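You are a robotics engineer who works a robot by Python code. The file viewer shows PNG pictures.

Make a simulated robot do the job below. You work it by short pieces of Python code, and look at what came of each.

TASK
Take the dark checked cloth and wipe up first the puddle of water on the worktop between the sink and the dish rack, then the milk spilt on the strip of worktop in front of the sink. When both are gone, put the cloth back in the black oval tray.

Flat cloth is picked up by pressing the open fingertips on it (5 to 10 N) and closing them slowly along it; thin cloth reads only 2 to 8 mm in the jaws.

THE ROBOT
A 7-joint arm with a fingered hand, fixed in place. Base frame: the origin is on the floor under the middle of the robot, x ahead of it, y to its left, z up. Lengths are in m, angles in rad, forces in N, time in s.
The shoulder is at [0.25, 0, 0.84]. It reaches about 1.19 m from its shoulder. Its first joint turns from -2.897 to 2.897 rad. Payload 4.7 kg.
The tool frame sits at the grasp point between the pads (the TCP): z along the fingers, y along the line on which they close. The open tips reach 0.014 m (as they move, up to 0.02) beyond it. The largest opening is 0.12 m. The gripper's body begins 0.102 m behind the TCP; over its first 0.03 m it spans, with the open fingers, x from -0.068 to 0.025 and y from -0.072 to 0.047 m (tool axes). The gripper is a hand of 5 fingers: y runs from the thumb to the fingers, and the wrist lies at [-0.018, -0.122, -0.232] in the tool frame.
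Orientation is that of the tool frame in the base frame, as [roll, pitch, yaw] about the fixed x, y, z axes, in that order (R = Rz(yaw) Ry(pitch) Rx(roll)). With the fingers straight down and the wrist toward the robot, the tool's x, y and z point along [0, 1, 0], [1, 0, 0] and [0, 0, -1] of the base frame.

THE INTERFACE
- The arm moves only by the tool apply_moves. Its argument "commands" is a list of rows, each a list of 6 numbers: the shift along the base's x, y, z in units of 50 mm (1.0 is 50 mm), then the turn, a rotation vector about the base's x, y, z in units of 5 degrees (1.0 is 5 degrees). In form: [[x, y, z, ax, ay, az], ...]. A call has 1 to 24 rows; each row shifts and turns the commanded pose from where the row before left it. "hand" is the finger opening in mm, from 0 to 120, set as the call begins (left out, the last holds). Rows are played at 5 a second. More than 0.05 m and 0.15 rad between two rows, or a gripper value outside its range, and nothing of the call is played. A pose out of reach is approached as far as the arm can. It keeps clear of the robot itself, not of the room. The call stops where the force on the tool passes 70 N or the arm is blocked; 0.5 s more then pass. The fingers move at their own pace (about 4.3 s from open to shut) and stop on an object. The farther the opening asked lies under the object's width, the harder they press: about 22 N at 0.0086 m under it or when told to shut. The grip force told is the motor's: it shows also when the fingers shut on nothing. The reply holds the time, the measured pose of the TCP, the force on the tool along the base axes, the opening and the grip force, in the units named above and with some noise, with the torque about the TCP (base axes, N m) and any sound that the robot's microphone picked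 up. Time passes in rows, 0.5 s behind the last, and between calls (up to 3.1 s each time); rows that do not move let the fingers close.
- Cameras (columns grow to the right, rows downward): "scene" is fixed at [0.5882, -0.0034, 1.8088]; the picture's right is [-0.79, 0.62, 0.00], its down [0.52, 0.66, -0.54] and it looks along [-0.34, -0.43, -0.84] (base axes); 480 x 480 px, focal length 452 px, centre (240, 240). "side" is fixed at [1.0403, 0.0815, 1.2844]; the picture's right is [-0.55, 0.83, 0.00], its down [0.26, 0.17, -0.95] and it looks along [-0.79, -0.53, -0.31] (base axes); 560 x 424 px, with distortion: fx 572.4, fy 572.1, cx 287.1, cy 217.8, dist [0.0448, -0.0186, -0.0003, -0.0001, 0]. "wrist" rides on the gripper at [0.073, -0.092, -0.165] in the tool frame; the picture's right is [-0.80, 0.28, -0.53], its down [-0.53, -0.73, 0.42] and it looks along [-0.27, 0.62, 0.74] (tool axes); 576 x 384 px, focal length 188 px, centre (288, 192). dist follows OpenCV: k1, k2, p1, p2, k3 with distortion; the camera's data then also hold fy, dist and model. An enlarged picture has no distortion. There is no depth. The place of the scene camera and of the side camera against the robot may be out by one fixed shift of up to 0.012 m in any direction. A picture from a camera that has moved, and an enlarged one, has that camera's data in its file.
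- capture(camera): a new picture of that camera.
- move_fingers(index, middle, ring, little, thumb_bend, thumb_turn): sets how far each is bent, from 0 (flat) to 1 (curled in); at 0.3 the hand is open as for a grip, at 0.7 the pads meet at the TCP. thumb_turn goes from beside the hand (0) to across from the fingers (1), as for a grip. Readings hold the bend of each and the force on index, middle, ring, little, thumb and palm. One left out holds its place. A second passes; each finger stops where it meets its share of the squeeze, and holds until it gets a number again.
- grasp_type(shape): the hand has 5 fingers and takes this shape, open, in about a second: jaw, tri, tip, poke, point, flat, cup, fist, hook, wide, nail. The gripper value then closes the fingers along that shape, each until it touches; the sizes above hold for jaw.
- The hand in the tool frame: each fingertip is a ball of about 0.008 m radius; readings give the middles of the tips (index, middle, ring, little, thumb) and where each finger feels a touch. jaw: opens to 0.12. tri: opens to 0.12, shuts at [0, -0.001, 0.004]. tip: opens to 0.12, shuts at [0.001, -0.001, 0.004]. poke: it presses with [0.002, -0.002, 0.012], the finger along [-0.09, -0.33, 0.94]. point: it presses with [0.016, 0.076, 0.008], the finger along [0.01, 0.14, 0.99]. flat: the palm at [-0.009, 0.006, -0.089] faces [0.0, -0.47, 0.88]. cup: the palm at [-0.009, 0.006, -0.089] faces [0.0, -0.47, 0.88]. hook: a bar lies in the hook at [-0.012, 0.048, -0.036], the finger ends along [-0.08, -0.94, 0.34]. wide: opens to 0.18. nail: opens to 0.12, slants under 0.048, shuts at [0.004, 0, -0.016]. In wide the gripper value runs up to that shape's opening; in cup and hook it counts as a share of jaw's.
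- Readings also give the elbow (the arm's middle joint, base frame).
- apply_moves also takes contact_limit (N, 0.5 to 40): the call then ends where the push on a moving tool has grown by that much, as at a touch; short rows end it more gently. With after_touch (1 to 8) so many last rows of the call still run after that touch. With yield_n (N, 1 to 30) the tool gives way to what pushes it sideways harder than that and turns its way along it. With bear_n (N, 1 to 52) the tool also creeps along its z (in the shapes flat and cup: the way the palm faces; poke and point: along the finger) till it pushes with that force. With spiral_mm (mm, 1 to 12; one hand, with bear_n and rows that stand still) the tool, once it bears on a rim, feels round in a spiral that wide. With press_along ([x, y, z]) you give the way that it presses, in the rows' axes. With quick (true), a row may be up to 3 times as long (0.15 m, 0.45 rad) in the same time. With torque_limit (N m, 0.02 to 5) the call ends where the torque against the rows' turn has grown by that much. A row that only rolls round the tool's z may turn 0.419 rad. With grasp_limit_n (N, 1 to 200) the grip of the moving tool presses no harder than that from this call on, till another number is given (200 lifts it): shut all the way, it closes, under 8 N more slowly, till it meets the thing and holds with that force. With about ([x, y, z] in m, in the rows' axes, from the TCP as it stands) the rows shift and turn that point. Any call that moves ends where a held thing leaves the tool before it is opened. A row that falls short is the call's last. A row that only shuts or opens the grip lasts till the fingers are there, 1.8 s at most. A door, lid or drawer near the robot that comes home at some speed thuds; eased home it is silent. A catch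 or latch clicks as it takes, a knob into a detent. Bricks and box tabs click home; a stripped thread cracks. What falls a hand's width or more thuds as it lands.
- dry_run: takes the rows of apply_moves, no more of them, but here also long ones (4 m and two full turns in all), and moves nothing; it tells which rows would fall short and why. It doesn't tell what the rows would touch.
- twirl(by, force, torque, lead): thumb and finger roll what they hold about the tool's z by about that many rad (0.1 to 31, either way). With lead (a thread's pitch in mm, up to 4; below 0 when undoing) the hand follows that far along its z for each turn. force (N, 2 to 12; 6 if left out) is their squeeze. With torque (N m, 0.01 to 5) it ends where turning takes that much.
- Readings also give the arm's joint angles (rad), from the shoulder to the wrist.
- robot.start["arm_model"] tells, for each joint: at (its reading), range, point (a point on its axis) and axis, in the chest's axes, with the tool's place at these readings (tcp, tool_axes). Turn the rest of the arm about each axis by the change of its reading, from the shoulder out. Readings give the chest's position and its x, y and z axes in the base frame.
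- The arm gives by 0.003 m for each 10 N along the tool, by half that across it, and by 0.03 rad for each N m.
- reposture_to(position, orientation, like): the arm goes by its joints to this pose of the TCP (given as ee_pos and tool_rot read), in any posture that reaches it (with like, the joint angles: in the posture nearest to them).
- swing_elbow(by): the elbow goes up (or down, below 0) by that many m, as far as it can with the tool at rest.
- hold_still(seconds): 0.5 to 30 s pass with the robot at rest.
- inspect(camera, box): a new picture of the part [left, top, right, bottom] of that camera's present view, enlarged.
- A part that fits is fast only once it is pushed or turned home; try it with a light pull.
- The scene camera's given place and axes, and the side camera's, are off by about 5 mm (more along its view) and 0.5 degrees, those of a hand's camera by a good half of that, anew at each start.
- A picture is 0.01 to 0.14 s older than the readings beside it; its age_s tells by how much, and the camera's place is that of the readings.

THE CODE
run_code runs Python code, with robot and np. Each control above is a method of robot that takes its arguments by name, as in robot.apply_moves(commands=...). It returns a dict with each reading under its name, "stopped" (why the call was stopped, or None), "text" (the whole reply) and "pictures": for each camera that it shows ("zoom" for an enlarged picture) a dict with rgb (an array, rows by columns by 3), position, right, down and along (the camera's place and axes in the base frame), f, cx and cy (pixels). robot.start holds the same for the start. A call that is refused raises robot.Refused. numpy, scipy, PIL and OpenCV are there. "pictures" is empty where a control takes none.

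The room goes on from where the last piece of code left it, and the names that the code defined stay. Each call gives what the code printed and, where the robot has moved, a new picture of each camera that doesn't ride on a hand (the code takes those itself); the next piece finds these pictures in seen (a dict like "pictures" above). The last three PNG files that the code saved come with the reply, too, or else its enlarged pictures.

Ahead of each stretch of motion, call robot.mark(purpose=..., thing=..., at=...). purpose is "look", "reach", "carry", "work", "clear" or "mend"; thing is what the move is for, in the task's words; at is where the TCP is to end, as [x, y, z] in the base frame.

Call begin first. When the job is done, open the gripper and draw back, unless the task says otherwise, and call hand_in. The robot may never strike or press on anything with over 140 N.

Request:
begin()

```text
The code runs in /workdir/runs/start0.
clock: 0.0
ee_pos: [-0.0657, -0.4636, 1.0911]
tool_rot: [-3.14, 0.0, 1.571]
contact_force: [-0.7, 1.0, -0.3]
torque: [0.01, -0.01, 0.0]
gripper_width: 0.1198
grasp_force: 0.0
shape: jaw
bend: [0.3, 0.3, 0.3, 0.3, 0.3, 0.97]
finger forces: [0.0, 0.1, 0.1, 0.0, 0.0, 0.0]
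fingertips: [[0.0065, 0.0682, 0.0044], [-0.0124, 0.0674, 0.0047], [-0.0333, 0.0694, -0.0006], [-0.0505, 0.0668, -0.0219], [-0.0004, -0.0695, 0.0032]]
joint angles: [2.309, 0.407, -0.059, 1.216, 0.51, 1.993, -2.196]
elbow: [0.1021, -0.1619, 1.2799]
chest position: [0.2505, 0.0004, 0.8395]
chest axes: [[1.0, 0.0002, 0.0], [-0.0002, 1.0, 0.0001], [0.0, -0.0001, 1.0]]
at 0 s; pictures: scene, side
```

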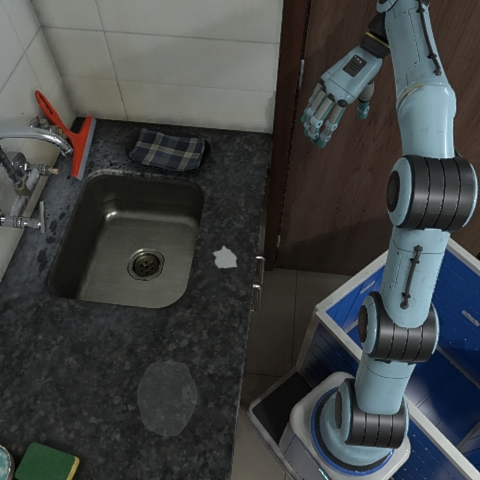

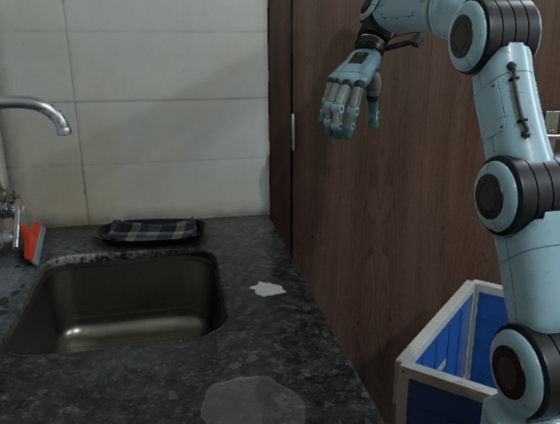

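```python
import numpy as np
from PIL import Image
np.set_printoptions(precision=4, suppress=True)
for k,v in robot.start.items():
    if k!='pictures': print(k, v)
for k,p in robot.start['pictures'].items():
    print(k, {a:b for a,b in p.items() if a!='rgb'})
r=robot.inspect(camera='scene', box=[110,100,230,220]); Image.fromarray(r['pictures']['zoom']['rgb']).save('a.png'); z1=r['pictures']['zoom']; print({a:b for a,b in z1.items() if a!='rgb'}, z1['rgb'].shape)
r=robot.inspect(camera='side', box=[85,190,225,280]); Image.fromarray(r['pictures']['zoom']['rgb']).save('b.png'); z2=r['pictures']['zoom']; print({a:b for a,b in z2.items() if a!='rgb'}, z2['rgb'].shape)
r=robot.capture(camera='wrist'); Image.fromarray(r['pictures']['wrist']['rgb']).save('c.png'); w0=r['pictures']['wrist']; print({a:b for a,b in w0.items() if a!='rgb'})
```

```text
stopped None
text clock: 0.0
ee_pos: [-0.0657, -0.4636, 1.0911]
tool_rot: [-3.14, 0.0, 1.571]
contact_force: [-0.7, 1.0, -0.3]
torque: [0.01, -0.01, 0.0]
gripper_width: 0.1198
grasp_force: 0.0
shape: jaw
bend: [0.3, 0.3, 0.3, 0.3, 0.3, 0.97]
finger forces: [0.0, 0.1, 0.1, 0.0, 0.0, 0.0]
fingertips: [[0.0065, 0.0682, 0.0044], [-0.0124, 0.0674, 0.0047], [-0.0333, 0.0694, -0.0006], [-0.0505, 0.0668, -0.0219], [-0.0004, -0.0695, 0.0032]]
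joint angles: [2.309, 0.407, -0.059, 1.216, 0.51, 1.993, -2.196]
elbow: [0.1021, -0.1619, 1.2799]
chest position: [0.2505, 0.0004, 0.8395]
chest axes: [[1.0, 0.0002, 0.0], [-0.0002, 1.0, 0.0001], [0.0, -0.0001, 1.0]]
clock 0.0
ee_pos [-0.0657, -0.4636, 1.0911]
tool_rot [-3.14, 0.0, 1.571]
contact_force [-0.7, 1.0, -0.3]
torque [0.01, -0.01, 0.0]
gripper_width 0.1198
grasp_force 0.0
shape jaw
bend [0.3, 0.3, 0.3, 0.3, 0.3, 0.97]
finger forces [0.0, 0.1, 0.1, 0.0, 0.0, 0.0]
fingertips [[0.0065, 0.0682, 0.0044], [-0.0124, 0.0674, 0.0047], [-0.0333, 0.0694, -0.0006], [-0.0505, 0.0668, -0.0219], [-0.0004, -0.0695, 0.0032]]
joint angles [2.309, 0.407, -0.059, 1.216, 0.51, 1.993, -2.196]
elbow [0.1021, -0.1619, 1.2799]
chest position [0.2505, 0.0004, 0.8395]
chest axes [[1.0, 0.0002, 0.0], [-0.0002, 1.0, 0.0001], [0.0, -0.0001, 1.0]]
arm_model {'at': [2.30837, 0.40701, -0.05899, 1.21649, 0.50999, 1.99317, -2.19528], 'range': [[-2.86234, 2.86234], [-1.46608, 2.05949], [-0.45379, 1.65806], [0.03491, 2.56563], [-2.86234, 2.86234], [-2.00713, 2.00713], [-3.00197, 3.00197]], 'point': [[0.0, 0.0001, -0.1599], [0.0, 0.0001, 0.0001], [-0.0649, -0.0713, 0.224], [-0.1477, -0.1624, 0.4387], [-0.2406, -0.2646, 0.4821], [-0.4383, -0.4822, 0.484], [-0.3962, -0.4822, 0.4281]], 'axis': [[0.0, -0.0001, -1.0], [0.7401, -0.6725, 0.0001], [0.7401, -0.6725, 0.0001], [0.7401, -0.6725, 0.0001], [-0.6725, -0.7401, 0.0064], [0.648, -0.5845, 0.4883], [0.6019, 0.0001, -0.7986]], 'slides': [False, False, False, False, False, False, False], 'tcp': [-0.3158, -0.4643, 0.2517], 'tool_axes': [[-0.0002, 1.0, 0.0], [1.0, 0.0002, 0.0001], [0.0001, 0.0, -1.0]]}
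scene {'position': array([ 0.5882, -0.0034,  1.8088]), 'right': array([-0.7874,  0.6165,  0.    ]), 'down': array([ 0.5172,  0.6606, -0.5441]), 'along': array([-0.3354, -0.4284, -0.839 ]), 'f': 452.0, 'cx': 240.0, 'cy': 240.0, 'age_s': 0.114}
wrist {'position': array([-0.1576, -0.3922,  1.2571]), 'right': array([ 0.279 , -0.8044,  0.5245]), 'down': array([-0.7329, -0.5313, -0.4249]), 'along': array([ 0.6204, -0.266 , -0.7378]), 'f': 188.0, 'cx': 288.0, 'cy': 192.0, 'age_s': 0.031}
side {'position': array([1.0403, 0.0815, 1.2844]), 'right': array([-0.5533,  0.833 ,  0.    ]), 'down': array([ 0.258 ,  0.1714, -0.9508]), 'along': array([-0.792 , -0.5261, -0.3098]), 'f': 572.4, 'cx': 287.1, 'cy': 217.8, 'fy': 572.1, 'dist': array([ 0.0448, -0.0186, -0.0003, -0.0001,  0.    ]), 'model': 'radial', 'age_s': 0.079}
{'position': array([ 0.5882, -0.0034,  1.8088]), 'right': array([-0.7874,  0.6165,  0.    ]), 'down': array([ 0.5172,  0.6606, -0.5441]), 'along': array([-0.3354, -0.4284, -0.839 ]), 'f': 1807.8, 'cx': 520.0, 'cy': 560.0, 'age_s': 0.114} (480, 480, 3)
{'position': array([1.0403, 0.0815, 1.2844]), 'right': array([-0.5533,  0.833 ,  0.    ]), 'down': array([ 0.258 ,  0.1714, -0.9508]), 'along': array([-0.792 , -0.5261, -0.3098]), 'f': 2306.9, 'cx': 810.0, 'cy': 140.6, 'age_s': 0.079} (420, 560, 3)
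{'position': array([-0.1576, -0.3922,  1.2571]), 'right': array([ 0.279 , -0.8044,  0.5245]), 'down': array([-0.7329, -0.5313, -0.4249]), 'along': array([ 0.6204, -0.266 , -0.7378]), 'f': 188.0, 'cx': 288.0, 'cy': 192.0, 'age_s': 0.031}
at 0 s; pictures: a.png, b.png, c.png
```

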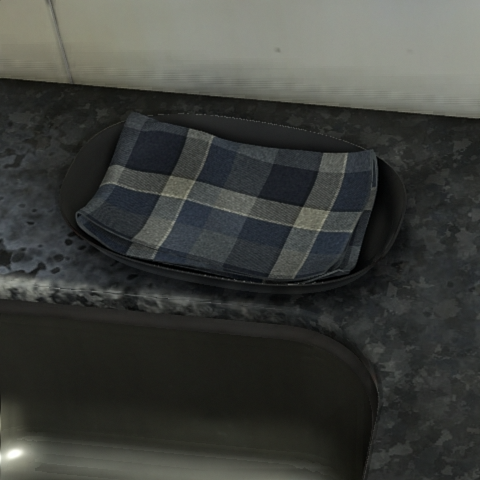

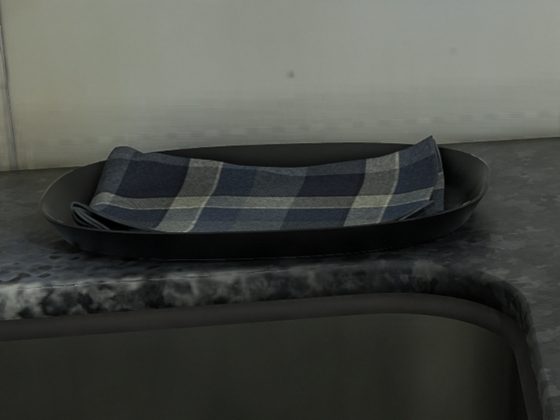

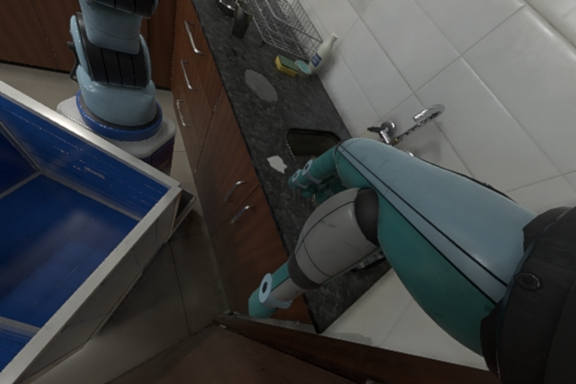

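```python
import cv2
def ray(p,u,v):
    if 'dist' in p and p.get('dist') is not None:
        K=np.array([[p['f'],0,p['cx']],[0,p.get('fy',p['f']),p['cy']],[0,0,1]])
        x,y=cv2.undistortPoints(np.array([[[u,v]]],float),K,np.array(p['dist'],float))[0,0]
    else:
        x=(u-p['cx'])/p['f']; y=(v-p['cy'])/p['f']
    d=np.array(p['along'])+x*np.array(p['right'])+y*np.array(p['down'])
    return np.array(p['position']), d/np.linalg.norm(d)
def onz(p,u,v,z):
    o,d=ray(p,u,v); return o+d*(z-o[2])/d[2]
def tri(*obs):
    A=np.zeros((3,3)); b=np.zeros(3); rs=[ray(*o) for o in obs]
    for o,d in rs:
        M=np.eye(3)-np.outer(d,d); A+=M; b+=M@o
    x=np.linalg.solve(A,b)
    return x, [round(float(np.linalg.norm(np.cross(x-o,d))),4) for o,d in rs]
def proj(p,X):
    X=np.array(X,float)-p['position']; z=X@p['along']; x=X@p['right']/z; y=X@p['down']/z
    if 'dist' in p:
        k1,k2,p1,p2,k3=p['dist']; r2=x*x+y*y; s=1+k1*r2+k2*r2*r2
        x,y=x*s+2*p1*x*y+p2*(r2+2*x*x), y*s+p1*(r2+2*y*y)+2*p2*x*y
    return np.array([p['cx']+p['f']*x, p['cy']+p.get('fy',p['f'])*y])
def zoom(cam,box,name=None,gain=1.0,scale=1):
    z=robot.inspect(camera=cam, box=box)['pictures']['zoom']
    if name: save(z,name,gain,scale)
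    return z
def save(z,name,gain=1.0,scale=1):
    a=z['rgb']
    if gain!=1: a=(255*(a/255.)**(1/gain)).astype(np.uint8)
    im=Image.fromarray(a)
    if scale!=1: im=im.resize((int(im.width*scale),int(im.height*scale)),Image.BICUBIC)
    im.save(name)
S0=robot.start['pictures']['scene']; D0=robot.start['pictures']['side']
print('cloth back right',tri((z1,375,150),(z2,433,136)))
print('cloth back left',tri((z1,129,111),(z2,118,147)))
print('cloth front left',tri((z1,77,213),(z2,72,205)))
print('stripe back right',tri((z1,348,154),(z2,397,153)))
print('stripe back left',tri((z1,213,136),(z2,223,163)))
print('milk',tri((S0,225,258),(D0,267,289)))
m1=zoom('scene',[185,215,285,315],'a.png',1.4)
m2=zoom('side',[220,250,340,340],'b.png',1.4)
p1=zoom('scene',[100,330,250,480],'c.png',1.4)
```

```text
cloth back right (array([ 0.071 , -0.8348,  0.8594]), [0.0012, 0.0012])
cloth back left (array([ 0.1911, -0.977 ,  0.8606]), [0.0038, 0.0038])
cloth front left (array([ 0.2756, -0.9124,  0.8614]), [0.0018, 0.0018])
stripe back right (array([ 0.0833, -0.8532,  0.8488]), [0.0012, 0.0012])
stripe back left (array([ 0.1507, -0.9312,  0.8472]), [0.0021, 0.0021])
milk (array([ 0.2609, -0.4814,  0.8339]), [0.0007, 0.0007])
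at 0 s; pictures: a.png, b.png, c.png
```

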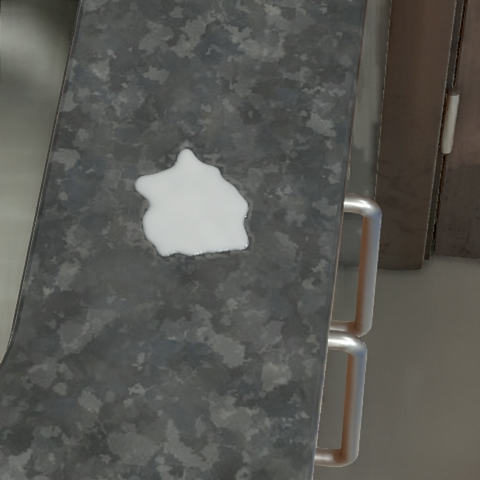

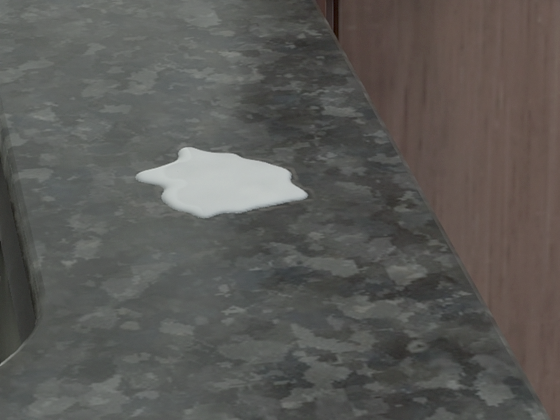

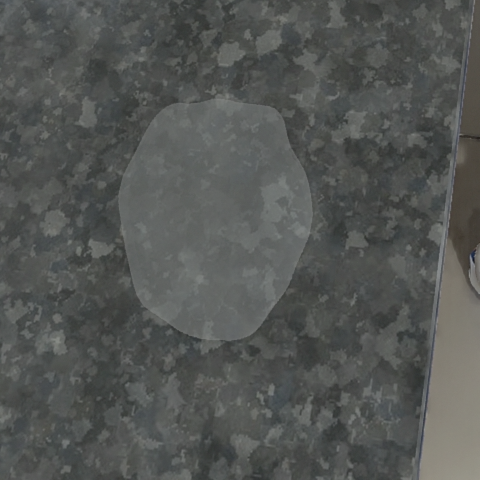

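```python
for a,b in [((186,149),(187,147)),((135,184),(136,177)),((247,247),(307,196)),((163,255),(205,217))]:
    print(tri((m1,*a),(m2,*b)))
ZT=0.833
e1=onz(m1,366,0,ZT); e2=onz(m1,313,470,ZT); e3=onz(p1,418,470,ZT)
print(e1,e2,e3)
d=(e3-e1)/np.linalg.norm(e3-e1); print(d, np.degrees(np.arctan2(d[1],d[0])))
```

```text
(array([ 0.2423, -0.511 ,  0.8347]), [0.0009, 0.0009])
(array([ 0.2766, -0.5104,  0.8347]), [0.0006, 0.0006])
(array([ 0.2537, -0.4443,  0.8347]), [0.0004, 0.0004])
(array([ 0.2904, -0.467 ,  0.8346]), [0.0007, 0.0007])
[ 0.1044 -0.5293  0.833 ] [ 0.3042 -0.3276  0.833 ] [ 0.5465 -0.0858  0.833 ]
[0.706  0.7082 0.    ] 45.088178226003976
at 0 s; pictures: none, as the robot has not moved
```

```python
U=np.array([1,1,0])/2**.5; V=np.array([1,-1,0])/2**.5; Z=np.array([0,0,1.])
def W(u,v,z): return u*U+v*V+z*Z
def UV(X): X=np.array(X); return np.array([X@U,X@V,X[2]])
def ortho(p,u0,u1,v0,v1,z,res=0.001,name=None,gain=1.4,grid=0.05):
    # picture: columns = -v (v1 at left), rows = u
    vs=np.arange(v1,v0,-res); us=np.arange(u0,u1,res)
    vv,uu=np.meshgrid(vs,us)
    X=uu[...,None]*U+vv[...,None]*V+z*Z-p['position']
    zz=X@p['along']; x=X@p['right']/zz; y=X@p['down']/zz
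    if 'dist' in p:
        k1,k2,p1_,p2_,k3=p['dist']; r2=x*x+y*y; s=1+k1*r2+k2*r2*r2; x=x*s; y=y*s
    mx=(p['cx']+p['f']*x).astype(np.float32); my=(p['cy']+p.get('fy',p['f'])*y).astype(np.float32)
    a=cv2.remap(p['rgb'],mx,my,cv2.INTER_CUBIC)
    a=(255*(a/255.)**(1/gain)).astype(np.uint8).copy()
    if grid:
        for g in np.arange(np.ceil(u0/grid)*grid,u1,grid):
            r_=int(round((g-u0)/res)); cv2.putText(a,'%.2f'%g,(0,r_),0,0.35,(255,255,0),1)
            for h in np.arange(np.ceil(v0/grid)*grid,v1,grid):
                c_=int(round((v1-h)/res)); cv2.drawMarker(a,(c_,r_),(255,255,0),0,4,1)
        for h in np.arange(np.ceil(v0/grid)*grid,v1,grid):
            c_=int(round((v1-h)/res)); cv2.putText(a,'%.2f'%h,(c_-12,10),0,0.35,(255,255,0),1)
    if name: Image.fromarray(a).save(name)
    return a
ZT=0.834
ortho(S0,-0.7,0.45,0.35,1.1,ZT,0.00125,'a.png')
ortho(z1,-0.62,-0.38,0.57,0.92,0.85,0.0005,'b.png',1.6)
for X in [[ 0.071 , -0.8348,  0.8594],[ 0.1911, -0.977 ,  0.8606],[ 0.2756, -0.9124,  0.8614],[ 0.2609, -0.4814,  0.8339],e1,e3,robot.start['ee_pos'],[.25,0,.84]]: print(UV(X))
for px in [(222,97),(165,106),(120,200),(135,295),(180,335),(245,338),(290,280),(312,210),(282,112)]: print('puddle',UV(onz(p1,*px,ZT)))
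for px in [(186,149),(135,184),(247,247),(163,255),(248,208)]: print('milk',UV(onz(m1,*px,ZT)))
for px in [(0,78),(479,118)]: print('wall',UV(onz(z1,*px,ZT)))
print('tap',UV(tri((S0,68,152),(D0,65,133))[0]))
```

```text
[-0.5401  0.6405  0.8594]
[-0.5557  0.826   0.8606]
[-0.4503  0.84    0.8614]
[-0.1559  0.5249  0.8339]
[-0.3004  0.4481  0.833 ]
[0.3258 0.4472 0.833 ]
[-0.3743  0.2814  1.0911]
[0.1768 0.1768 0.84  ]
puddle [0.1168 0.6104 0.834 ]
puddle [0.1276 0.6478 0.834 ]
puddle [0.1927 0.663  0.834 ]
puddle [0.2494 0.6391 0.834 ]
puddle [0.2692 0.6054 0.834 ]
puddle [0.266  0.5646 0.834 ]
puddle [0.2285 0.5428 0.834 ]
puddle [0.1837 0.5363 0.834 ]
puddle [0.122  0.5677 0.834 ]
milk [-0.1908  0.5336  0.834 ]
milk [-0.166   0.5572  0.834 ]
milk [-0.1354  0.494   0.834 ]
milk [-0.1255  0.5363  0.834 ]
milk [-0.1587  0.4964  0.834 ]
wall [-0.6083  0.9498  0.834 ]
wall [-0.6096  0.5744  0.834 ]
tap [-0.1982  0.8491  1.125 ]
at 0 s; pictures: a.png, b.png
```

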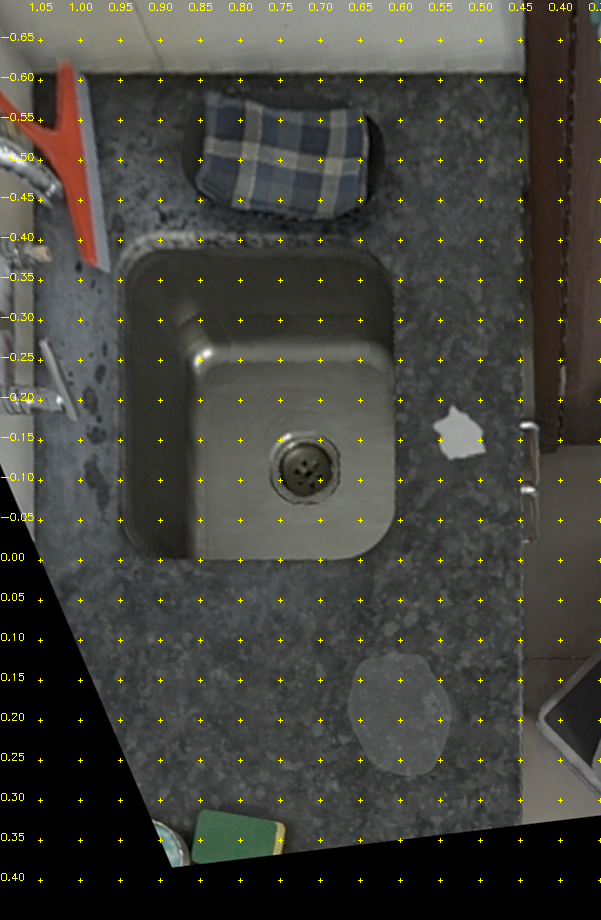

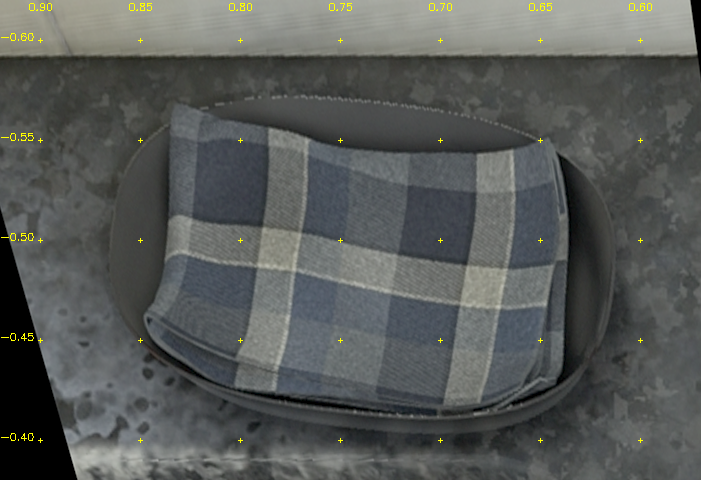

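```python
za=zoom('side',[90,200,170,260],'a.png',1.8,1.6)
zb=zoom('side',[140,200,220,260],'b.png',1.8,1.6)
zc=zoom('scene',[122,105,216,199],'c.png',1.8,2)
```

```text
at 0 s; pictures: a.png, b.png, c.png
```

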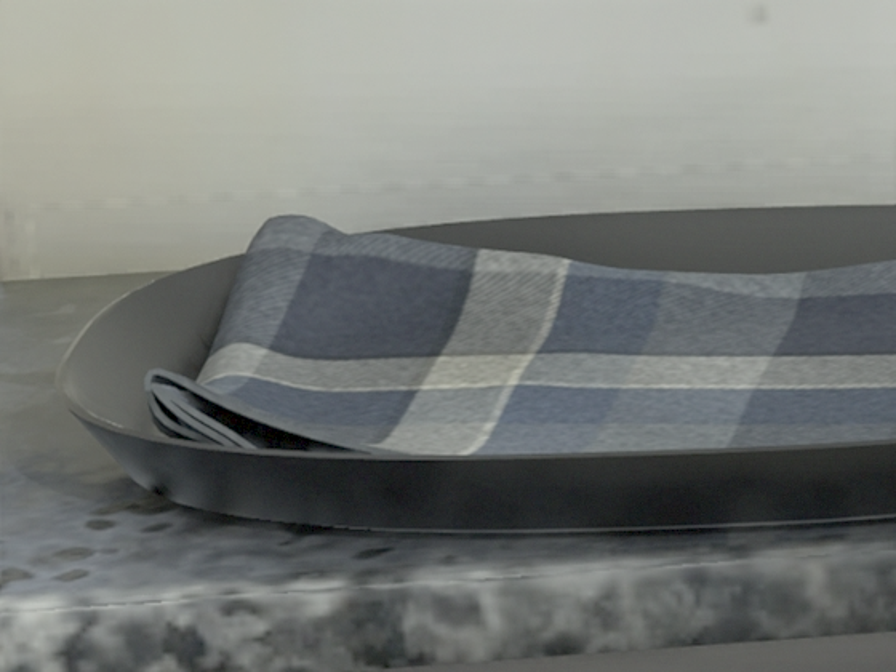

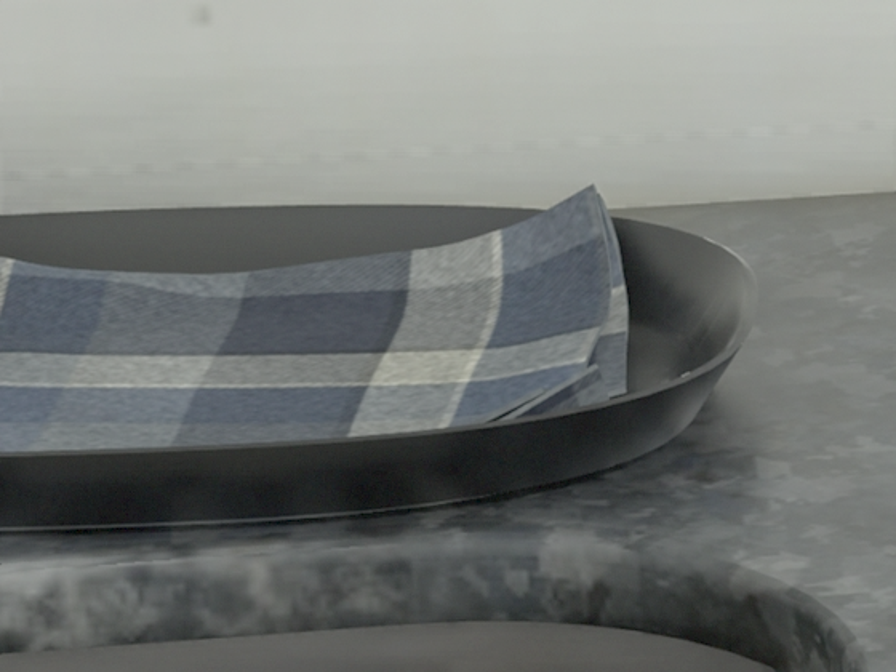

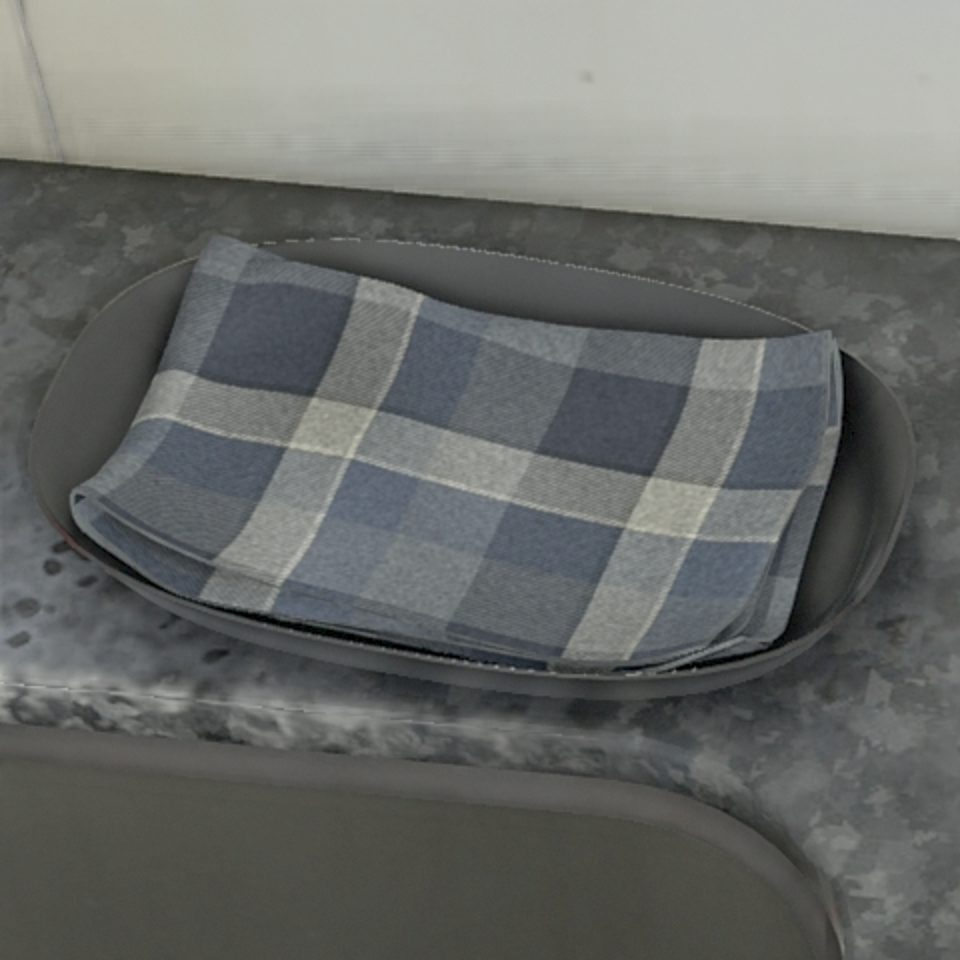

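```python
from scipy.spatial.transform import Rotation as Rot, Slerp
print(UV(tri((zc,350/2,457/2),(za,514/1.6,385/1.6))[0]), tri((zc,350/2,457/2),(za,514/1.6,385/1.6))[1])
print(UV(tri((zc,693/2,540/2),(zb,470/1.6,381/1.6))[0]), tri((zc,693/2,540/2),(zb,470/1.6,381/1.6))[1])
for px in [(215,236),(832,333),(780,643),(72,497),(520,320),(420,648),(158,385),(826,487)]: print('cl',UV(onz(zc,px[0]/2,px[1]/2,0.848)))
for px in [(28,450),(916,470),(520,257),(420,653)]: print('tray',UV(onz(zc,px[0]/2,px[1]/2,0.856)))
def Rdown(az):  # az: azimuth of tool y in degrees
    a=np.radians(az); y=np.array([np.cos(a),np.sin(a),0]); z=np.array([0,0,-1.]); return Rot.from_matrix(np.c_[np.cross(y,z),y,z])
last=robot.start
def pose(r=None):
    r=r or last; return np.array(r['ee_pos']), Rot.from_euler('xyz',r['tool_rot'])
def row(p0,R0,p1,R1):
    return list((np.array(p1)-p0)/0.05)+list(np.degrees((R1*R0.inv()).as_rotvec())/5)
def rows_of(poses,start=None):
    p,R=start or pose(); out=[]
    for q,Q in poses:
        out.append([float(x) for x in row(p,R,q,Q)]); p,R=np.array(q),Q
    return out
G=W(-0.483,0.738,0.86)
for seq in [[(G+[0,0,.06],Rdown(-53)),(G,Rdown(-53)),(G+[0,0,.12],Rdown(-53)),(W(0.1,0.6,0.95),Rdown(az)),(W(0.1,0.6,0.855),Rdown(az)),(W(0.28,0.6,0.855),Rdown(az)),(W(0.2,0.53,0.855),Rdown(az)),(W(-0.15,0.525,0.855),Rdown(az))] for az in (-45,-90,-135,0)]:
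    print(robot.dry_run(commands=rows_of(seq))['text'])
```

```text
[-0.4925  0.7741  0.8405] [0.0019, 0.0019]
[-0.4723  0.6707  0.841 ] [0.0017, 0.0017]
cl [-0.5692  0.8328  0.848 ]
cl [-0.5517  0.6452  0.848 ]
cl [-0.4316  0.6398  0.848 ]
cl [-0.4616  0.8482  0.848 ]
cl [-0.5459  0.7363  0.848 ]
cl [-0.4178  0.7383  0.848 ]
cl [-0.5075  0.8347  0.848 ]
cl [-0.4912  0.6368  0.848 ]
tray [-0.4705  0.8615  0.856 ]
tray [-0.4932  0.6109  0.856 ]
tray [-0.5633  0.7389  0.856 ]
tray [-0.4091  0.7352  0.856 ]
every row is in reach
fingertips at the last pose, as now bent (base frame): [[0.318, -0.521, 0.852], [0.304, -0.536, 0.851], [0.291, -0.55, 0.856], [0.276, -0.562, 0.878], [0.216, -0.429, 0.852]]
every row is in reach
fingertips at the last pose, as now bent (base frame): [[0.272, -0.546, 0.852], [0.252, -0.546, 0.851], [0.232, -0.547, 0.856], [0.214, -0.545, 0.878], [0.265, -0.409, 0.852]]
every row is in reach
fingertips at the last pose, as now bent (base frame): [[0.222, -0.531, 0.852], [0.208, -0.517, 0.851], [0.193, -0.504, 0.856], [0.182, -0.49, 0.878], [0.314, -0.429, 0.852]]
every row is in reach
fingertips at the last pose, as now bent (base frame): [[0.333, -0.471, 0.852], [0.333, -0.491, 0.851], [0.334, -0.511, 0.856], [0.332, -0.529, 0.878], [0.196, -0.478, 0.852]]
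at 0 s; pictures: scene, side
```

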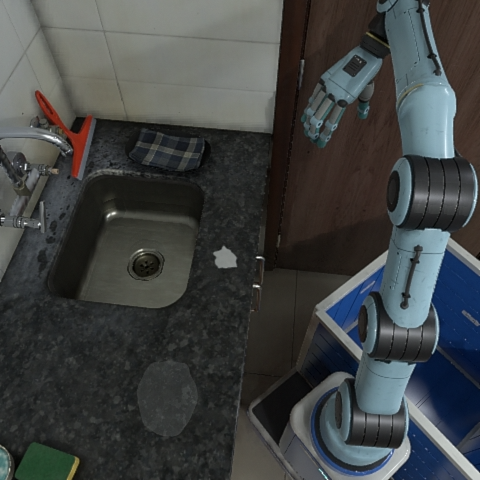

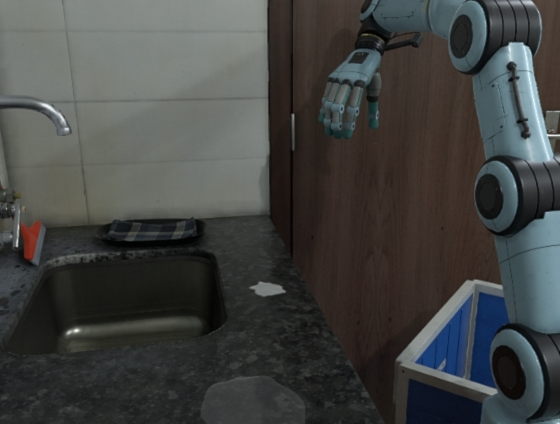

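```python
from scipy.interpolate import CubicSpline
def smooth_path(pts,R1=None,n=None,step=0.04,start=None,ease=(True,True)):
    p0,R0=start or pose(); R1=R0 if R1 is None else R1
    P=np.array([p0]+list(pts)); s=np.r_[0,np.cumsum(np.linalg.norm(np.diff(P,axis=0),axis=1))]
    cs=CubicSpline(s,P,bc_type='natural') if len(P)>2 else (lambda t: P[0]+np.outer(t,(P[1]-P[0])/s[-1]))
    D=cs(np.linspace(0,s[-1],400)); L=np.r_[0,np.cumsum(np.linalg.norm(np.diff(D,axis=0),axis=1))]
    n=n or int(np.ceil(L[-1]/step))+3
    w=np.ones(n)
    for i,f in enumerate([.25,.55,.85]):
        if i<n and ease[0]: w[i]=min(w[i],f)
        if i<n and ease[1]: w[-1-i]=min(w[-1-i],f)
    t=np.clip(np.cumsum(w)/w.sum(),0,1); sl=Slerp([0,1],Rot.concatenate([R0,R1]))
    return [(np.array([np.interp(x*L[-1],L,D[:,k]) for k in range(3)]), sl(x)) for x in t]
def show(r):
    print('t',r['clock'],'uvz',UV(r['ee_pos']),'rot',r['tool_rot'],'F',r['contact_force'],'T',r['torque'],'w',r['gripper_width'],'g',r['grasp_force'],'ff',r['finger forces'],'stop',r['stopped'])
def go(poses=None,rows=None,**kw):
    global last
    last=robot.apply_moves(commands=rows if rows is not None else rows_of(poses),**kw); show(last); return last
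def wrist(name='w.png',gain=1.5,scale=1.6):
    p=robot.capture(camera='wrist')['pictures']['wrist']; save(p,name,gain,scale); return p
PG=W(-0.479,0.738,0.895)
robot.mark(purpose='reach',thing='dark checked cloth',at=[float(x) for x in W(-0.479,0.738,0.86)])
path=smooth_path([W(-0.452,0.62,0.995),PG],Rdown(-53),step=0.042)
print(len(path))
r=go(path,hand=80); print(r['text'])
w1=wrist('c.png')
za=zoom('side',[70,140,250,275],'a.png',1.6,1.5)
zc=zoom('scene',[105,70,245,210],'b.png',1.6,1.6)
```

```text
16
t 3.7 uvz [-0.4808  0.7382  0.8955] rot [-3.138, -0.001, 0.643] F [-0.3, 0.0, 0.4] T [0.0, -0.01, 0.02] w 0.0802 g 0.0 ff [0.0, 0.1, 0.0, 0.1, 0.0, 0.0] stop None
clock: 3.7
ee_pos: [0.182, -0.862, 0.8955]
tool_rot: [-3.138, -0.001, 0.643]
contact_force: [-0.3, 0.0, 0.4]
torque: [0.0, -0.01, 0.02]
gripper_width: 0.0802
grasp_force: 0.0
shape: jaw
bend: [0.43, 0.43, 0.43, 0.43, 0.43, 0.99]
finger forces: [0.0, 0.1, 0.0, 0.1, 0.0, 0.0]
fingertips: [[0.0069, 0.048, 0.0047], [-0.0135, 0.0473, 0.0053], [-0.0329, 0.0495, -0.0006], [-0.0506, 0.0519, -0.016], [-0.0005, -0.0486, 0.0042]]
joint angles: [1.77, 0.716, 0.037, 1.018, 0.565, 0.988, -1.066]
elbow: [0.1793, -0.3514, 1.1717]
joints allow a turn about the tool's z of: [2.443, -0.698]
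chest position: [0.2506, 0.0002, 0.8395]
chest axes: [[1.0, 0.0, -0.0001], [0.0, 1.0, 0.0002], [0.0001, -0.0002, 1.0]]
at 4 s; pictures: scene, side, c.png, a.png, b.png
```

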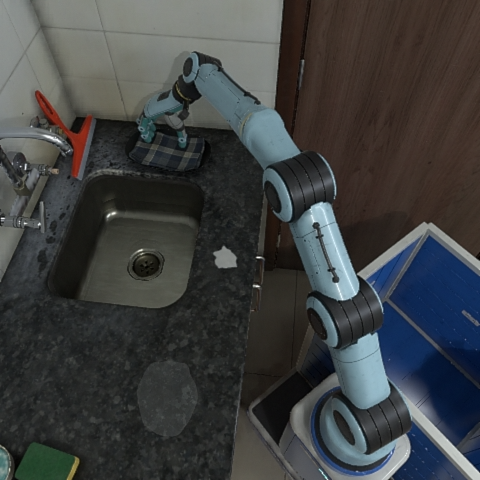

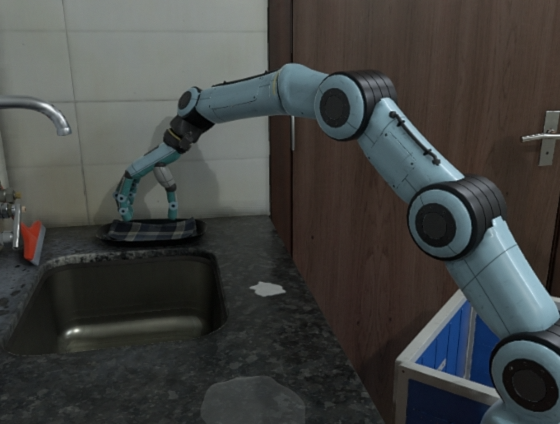

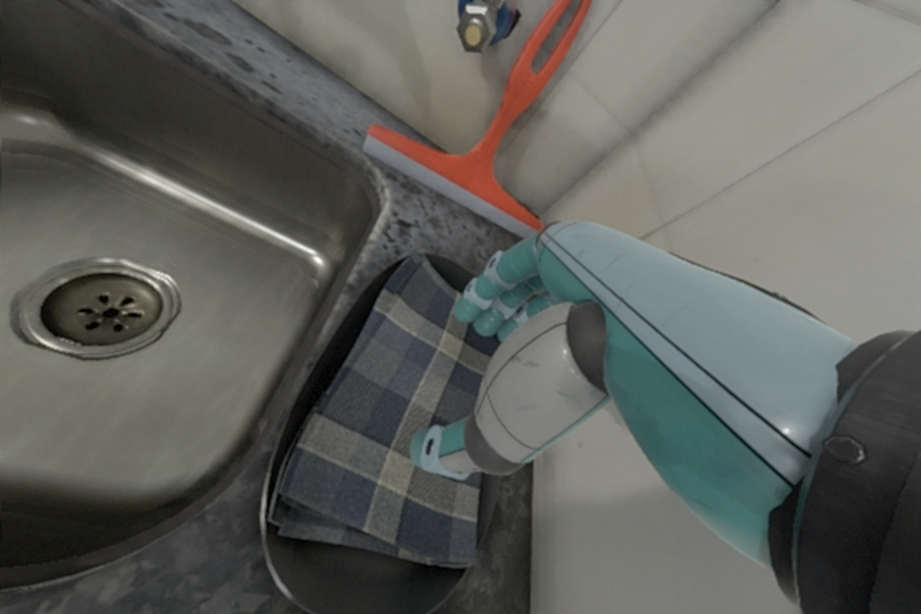

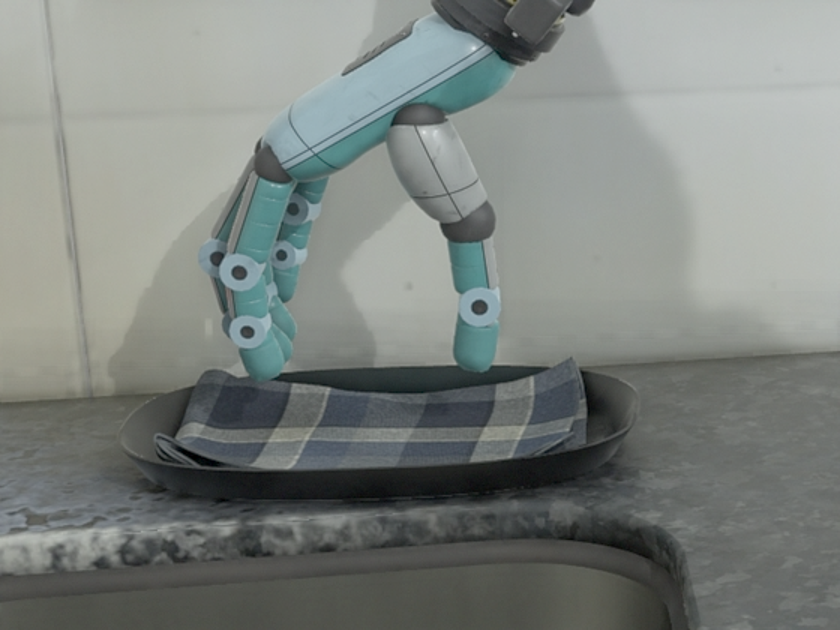

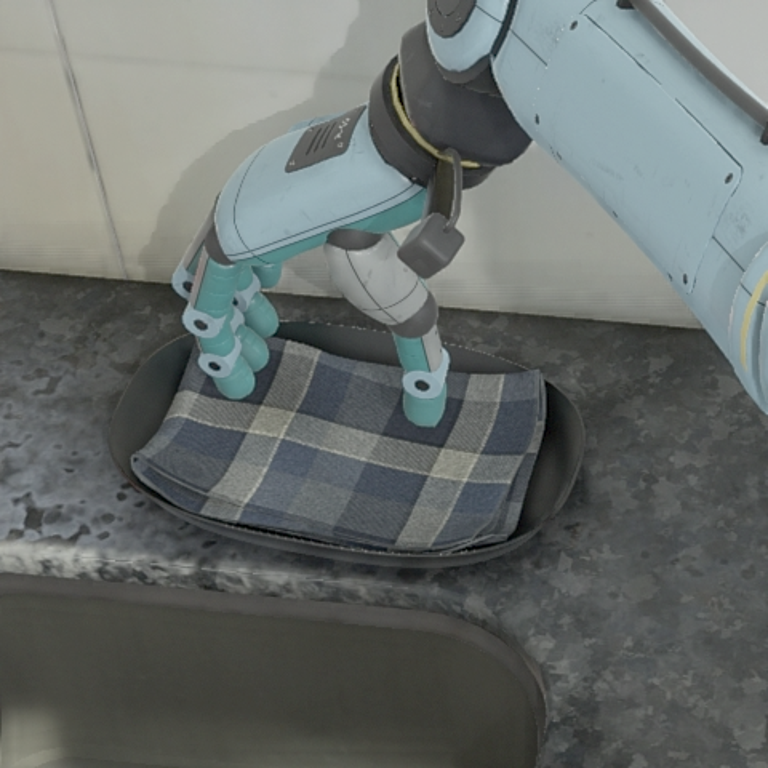

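```python
def tips(r=None):
    r=r or last; p,R=pose(r); return p+R.apply(r['fingertips'])
T=tips()
for t in T: print(UV(t), proj(za,t)*1.5, proj(zc,t)*1.6, proj(w1,t)*1.6, 'land', proj(w1,[t[0],t[1],0.845])*1.6)
print('thumb seen',UV(tri((za,474/1.5,353/1.5),(zc,424/1.6,408/1.6))[0]))
print('index seen',UV(tri((za,264/1.5,361/1.5),(zc,236/1.6,383/1.6))[0]))
x=tri((w1,441/1.6,352/1.6),(zc,283/1.6,437/1.6),(za,299/1.5,437/1.5)); print(UV(x[0]),x[1])
x=tri((w1,376/1.6,485/1.6),(zc,464/1.6,481/1.6),(za,514/1.5,437/1.5)); print(UV(x[0]),x[1])
for px in [(415,256),(278,535),(476,566),(325,385),(375,553)]: print(UV(onz(w1,px[0]/1.6,px[1]/1.6,0.85)))
```

```text
[-0.4808  0.7867  0.8906] [266.8425 350.6977] [240.7006 384.2096] [466.0654 312.7899] land [438.027 334.179]
[-0.5009  0.7831  0.89  ] [277.045  339.1683] [256.5482 358.1001] [486.3485 327.5676] land [456.6809 346.4349]
[-0.5204  0.7826  0.8959] [279.475  316.1737] [264.2116 323.4153] [510.6773 335.256 ] land [474.5971 355.0207]
[-0.5383  0.7825  0.9113] [279.0848 276.505 ] [267.3242 277.2324] [541.6823 337.3161] land [490.3241 362.12  ]
[-0.4744  0.69    0.8915] [470.9419 340.9888] [422.8263 408.3498] [431.3345 446.1635] land [400.5574 451.7036]
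thumb seen [-0.4817  0.6904  0.8835]
index seen [-0.4869  0.7904  0.8842]
[-0.4899  0.7746  0.8425] [0.0017, 0.0016, 0.0013]
[-0.4658  0.6708  0.8453] [0.003, 0.0031, 0.0023]
[-0.4379  0.8504  0.85  ]
[-0.42    0.6379  0.85  ]
[-0.5425  0.6371  0.85  ]
[-0.4113  0.7146  0.85  ]
[-0.4729  0.6363  0.85  ]
at 4 s; pictures: none, as the robot has not moved
```

```python
r=go(rows=[[0,0,-0.1,0,0,0]]*10,contact_limit=6); print(r['text'])
za=zoom('side',[70,140,250,275],'a.png',1.6,1.5)
```

```text
t 6.2 uvz [-0.4805  0.7378  0.86  ] rot [3.138, 0.002, 0.644] F [-0.4, 0.3, 2.4] T [-0.04, -0.01, 0.03] w 0.0805 g 0.0 ff [0.0, 0.1, 0.0, 0.1, 0.1, 0.1] stop stopped in row 10: the force on the tool changed by as much as was asked; the commanded pose now lies on the row's line, as far along as the tool got
clock: 6.2
ee_pos: [0.1819, -0.8615, 0.86]
tool_rot: [3.138, 0.002, 0.644]
contact_force: [-0.4, 0.3, 2.4]
torque: [-0.04, -0.01, 0.03]
gripper_width: 0.0805
grasp_force: 0.0
shape: jaw
bend: [0.43, 0.44, 0.43, 0.43, 0.43, 0.99]
finger forces: [0.0, 0.1, 0.0, 0.1, 0.1, 0.1]
fingertips: [[0.0069, 0.048, 0.0047], [-0.0127, 0.0485, 0.0039], [-0.0329, 0.0495, -0.0006], [-0.0506, 0.0519, -0.016], [0.0, -0.0504, 0.0041]]
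joint angles: [1.77, 0.709, 0.075, 1.059, 0.599, 0.922, -1.121]
elbow: [0.1786, -0.3551, 1.1647]
joints allow a turn about the tool's z of: [2.443, -0.698]
chest position: [0.2505, 0.0003, 0.8395]
chest axes: [[1.0, 0.0, 0.0], [0.0, 1.0, 0.0001], [0.0, -0.0001, 1.0]]
stopped in row 10: the force on the tool changed by as much as was asked; the commanded pose now lies on the row's line, as far along as the tool got
at 6 s; pictures: scene, side, a.png
```

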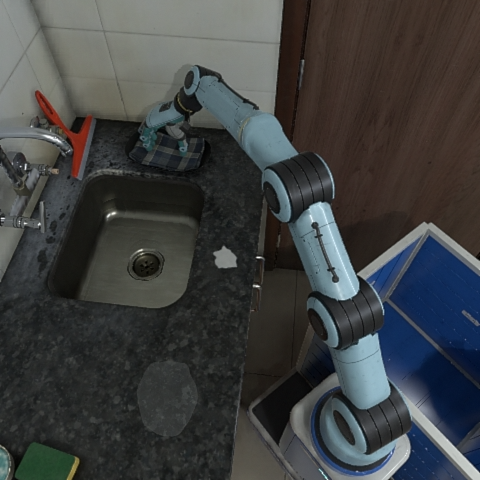

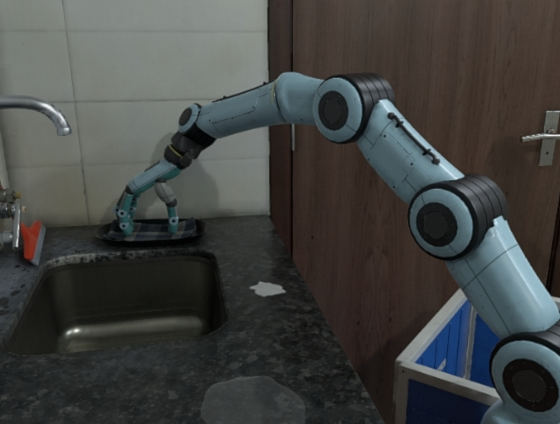

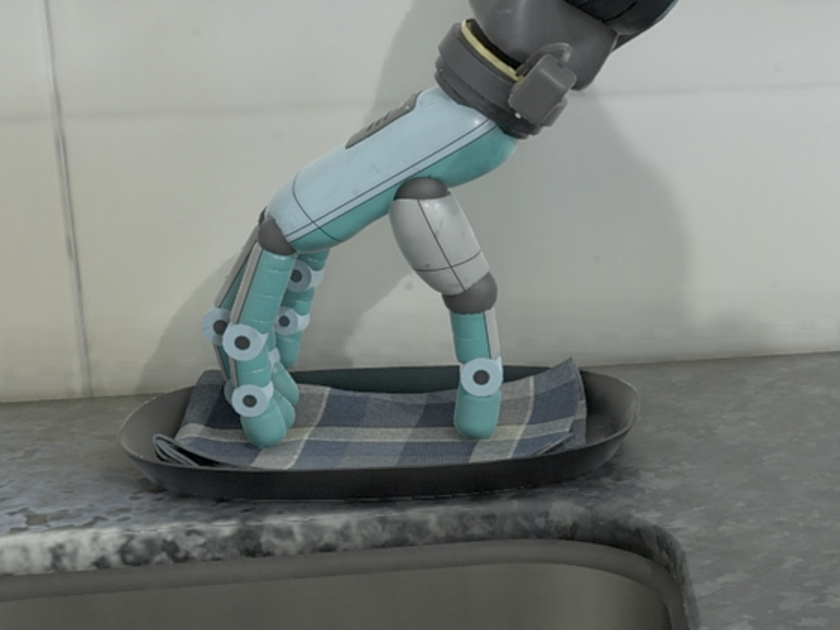

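```python
robot.mark(purpose='reach',thing='dark checked cloth',at=[0.182,-0.8615,0.857])
r=go(rows=[[0]*6]*3,bear_n=8)
r=go(rows=[[0]*6]*12,bear_n=8,hand=0); print(r['text'])
za=zoom('side',[70,140,250,275],'a.png',1.6,1.5)
zc=zoom('scene',[105,70,245,210],'b.png',1.6,1.6)
w2=wrist('c.png')
```

```text
t 7.0 uvz [-0.4803  0.7381  0.8595] rot [3.131, 0.007, 0.642] F [-0.7, 0.7, 7.1] T [-0.22, -0.03, 0.02] w 0.0779 g 0.1 ff [0.0, 0.1, 0.1, 0.1, 0.1, 0.0] stop None
t 13.3 uvz [-0.4803  0.7381  0.8604] rot [3.137, 0.002, 0.643] F [0.3, 1.0, 9.1] T [-0.02, 0.03, 0.02] w 0.0001 g 22.6 ff [0.0, 0.0, 0.1, 0.1, 0.1, 0.0] stop None
clock: 13.3
ee_pos: [0.1823, -0.8615, 0.8604]
tool_rot: [3.137, 0.002, 0.643]
contact_force: [0.3, 1.0, 9.1]
mean force: [0.18, 0.13, 7.81]
torque: [-0.02, 0.03, 0.02]
gripper_width: 0.0001
grasp_force: 22.6
shape: jaw
bend: [0.69, 0.7, 0.71, 0.72, 0.69, 1.0]
finger forces: [0.0, 0.0, 0.1, 0.1, 0.1, 0.0]
fingertips: [[0.0027, 0.0053, 0.0051], [-0.012, 0.0058, 0.0052], [-0.033, 0.0016, -0.0003], [-0.0509, 0.0041, -0.0144], [-0.0027, -0.0151, 0.0045]]
joint angles: [1.77, 0.709, 0.077, 1.058, 0.6, 0.923, -1.119]
elbow: [0.1775, -0.3534, 1.1688]
joints allow a turn about the tool's z of: [2.443, -0.698]
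chest position: [0.2505, 0.0004, 0.8395]
chest axes: [[1.0, 0.0, 0.0], [0.0, 1.0, -0.0001], [0.0, 0.0001, 1.0]]
at 14 s; pictures: scene, side, a.png, b.png, c.png
```

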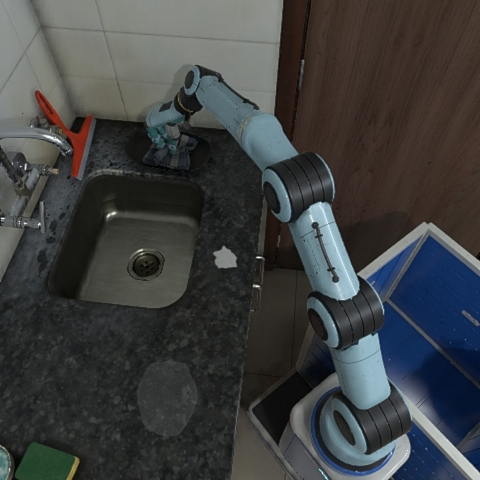

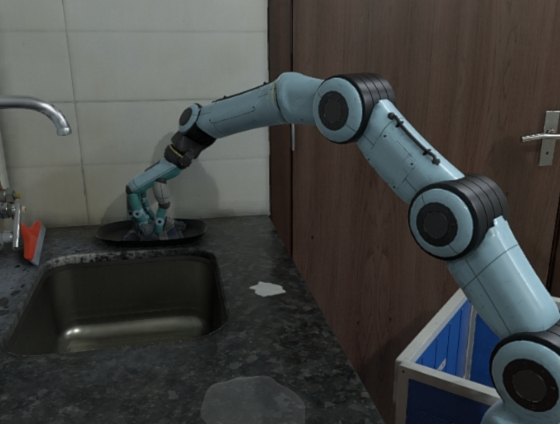

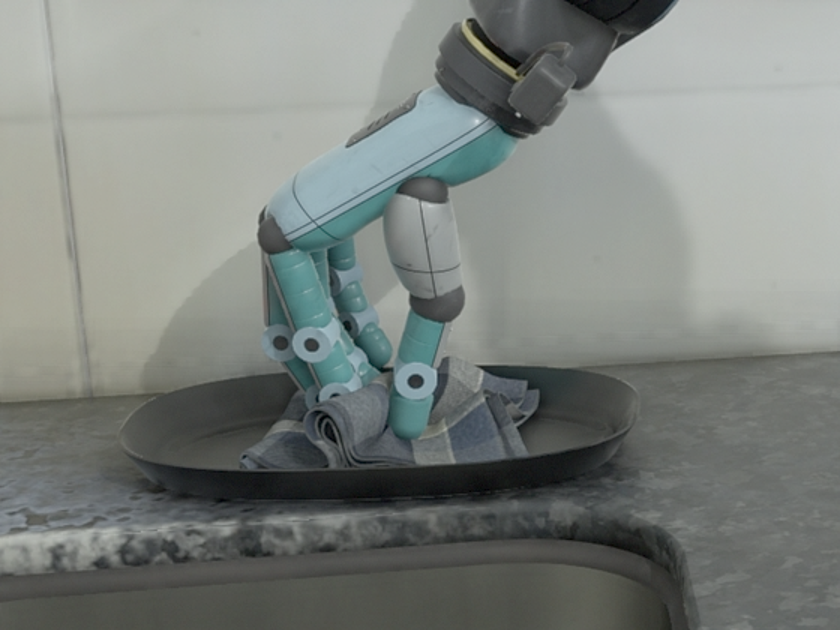

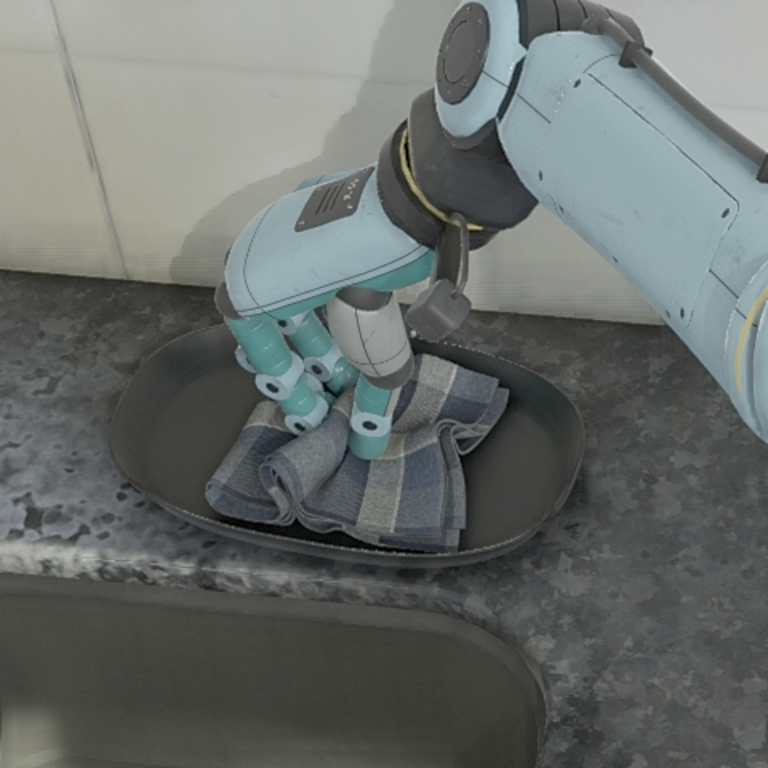

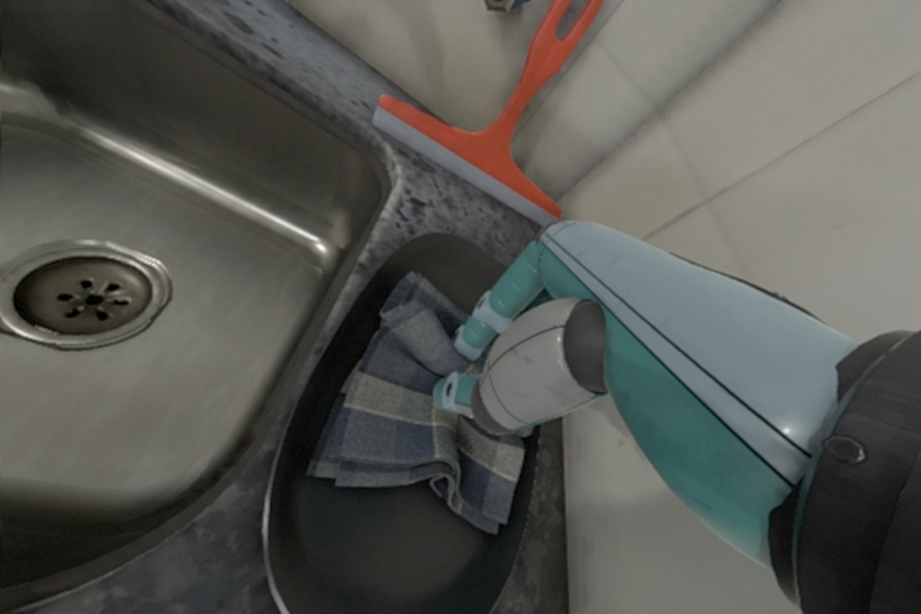

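```python
L=W(-0.455,0.725,0.965)
robot.mark(purpose='carry',thing='dark checked cloth',at=[float(x) for x in L])
r=go(smooth_path([W(-0.478,0.737,0.91),L],step=0.025)); 
za=zoom('side',[70,120,250,255],'a.png',1.6,1.5)
zc=zoom('scene',[95,60,235,200],'b.png',1.6,1.6)
w2=wrist('c.png')
```

```text
t 16.0 uvz [-0.456   0.7247  0.9608] rot [3.139, -0.002, 0.644] F [0.1, -0.5, 0.2] T [-0.02, 0.0, 0.03] w 0.0001 g 22.1 ff [0.0, 0.0, 0.0, 0.1, 0.0, 0.0] stop None
at 17 s; pictures: scene, side, a.png, b.png, c.png
```

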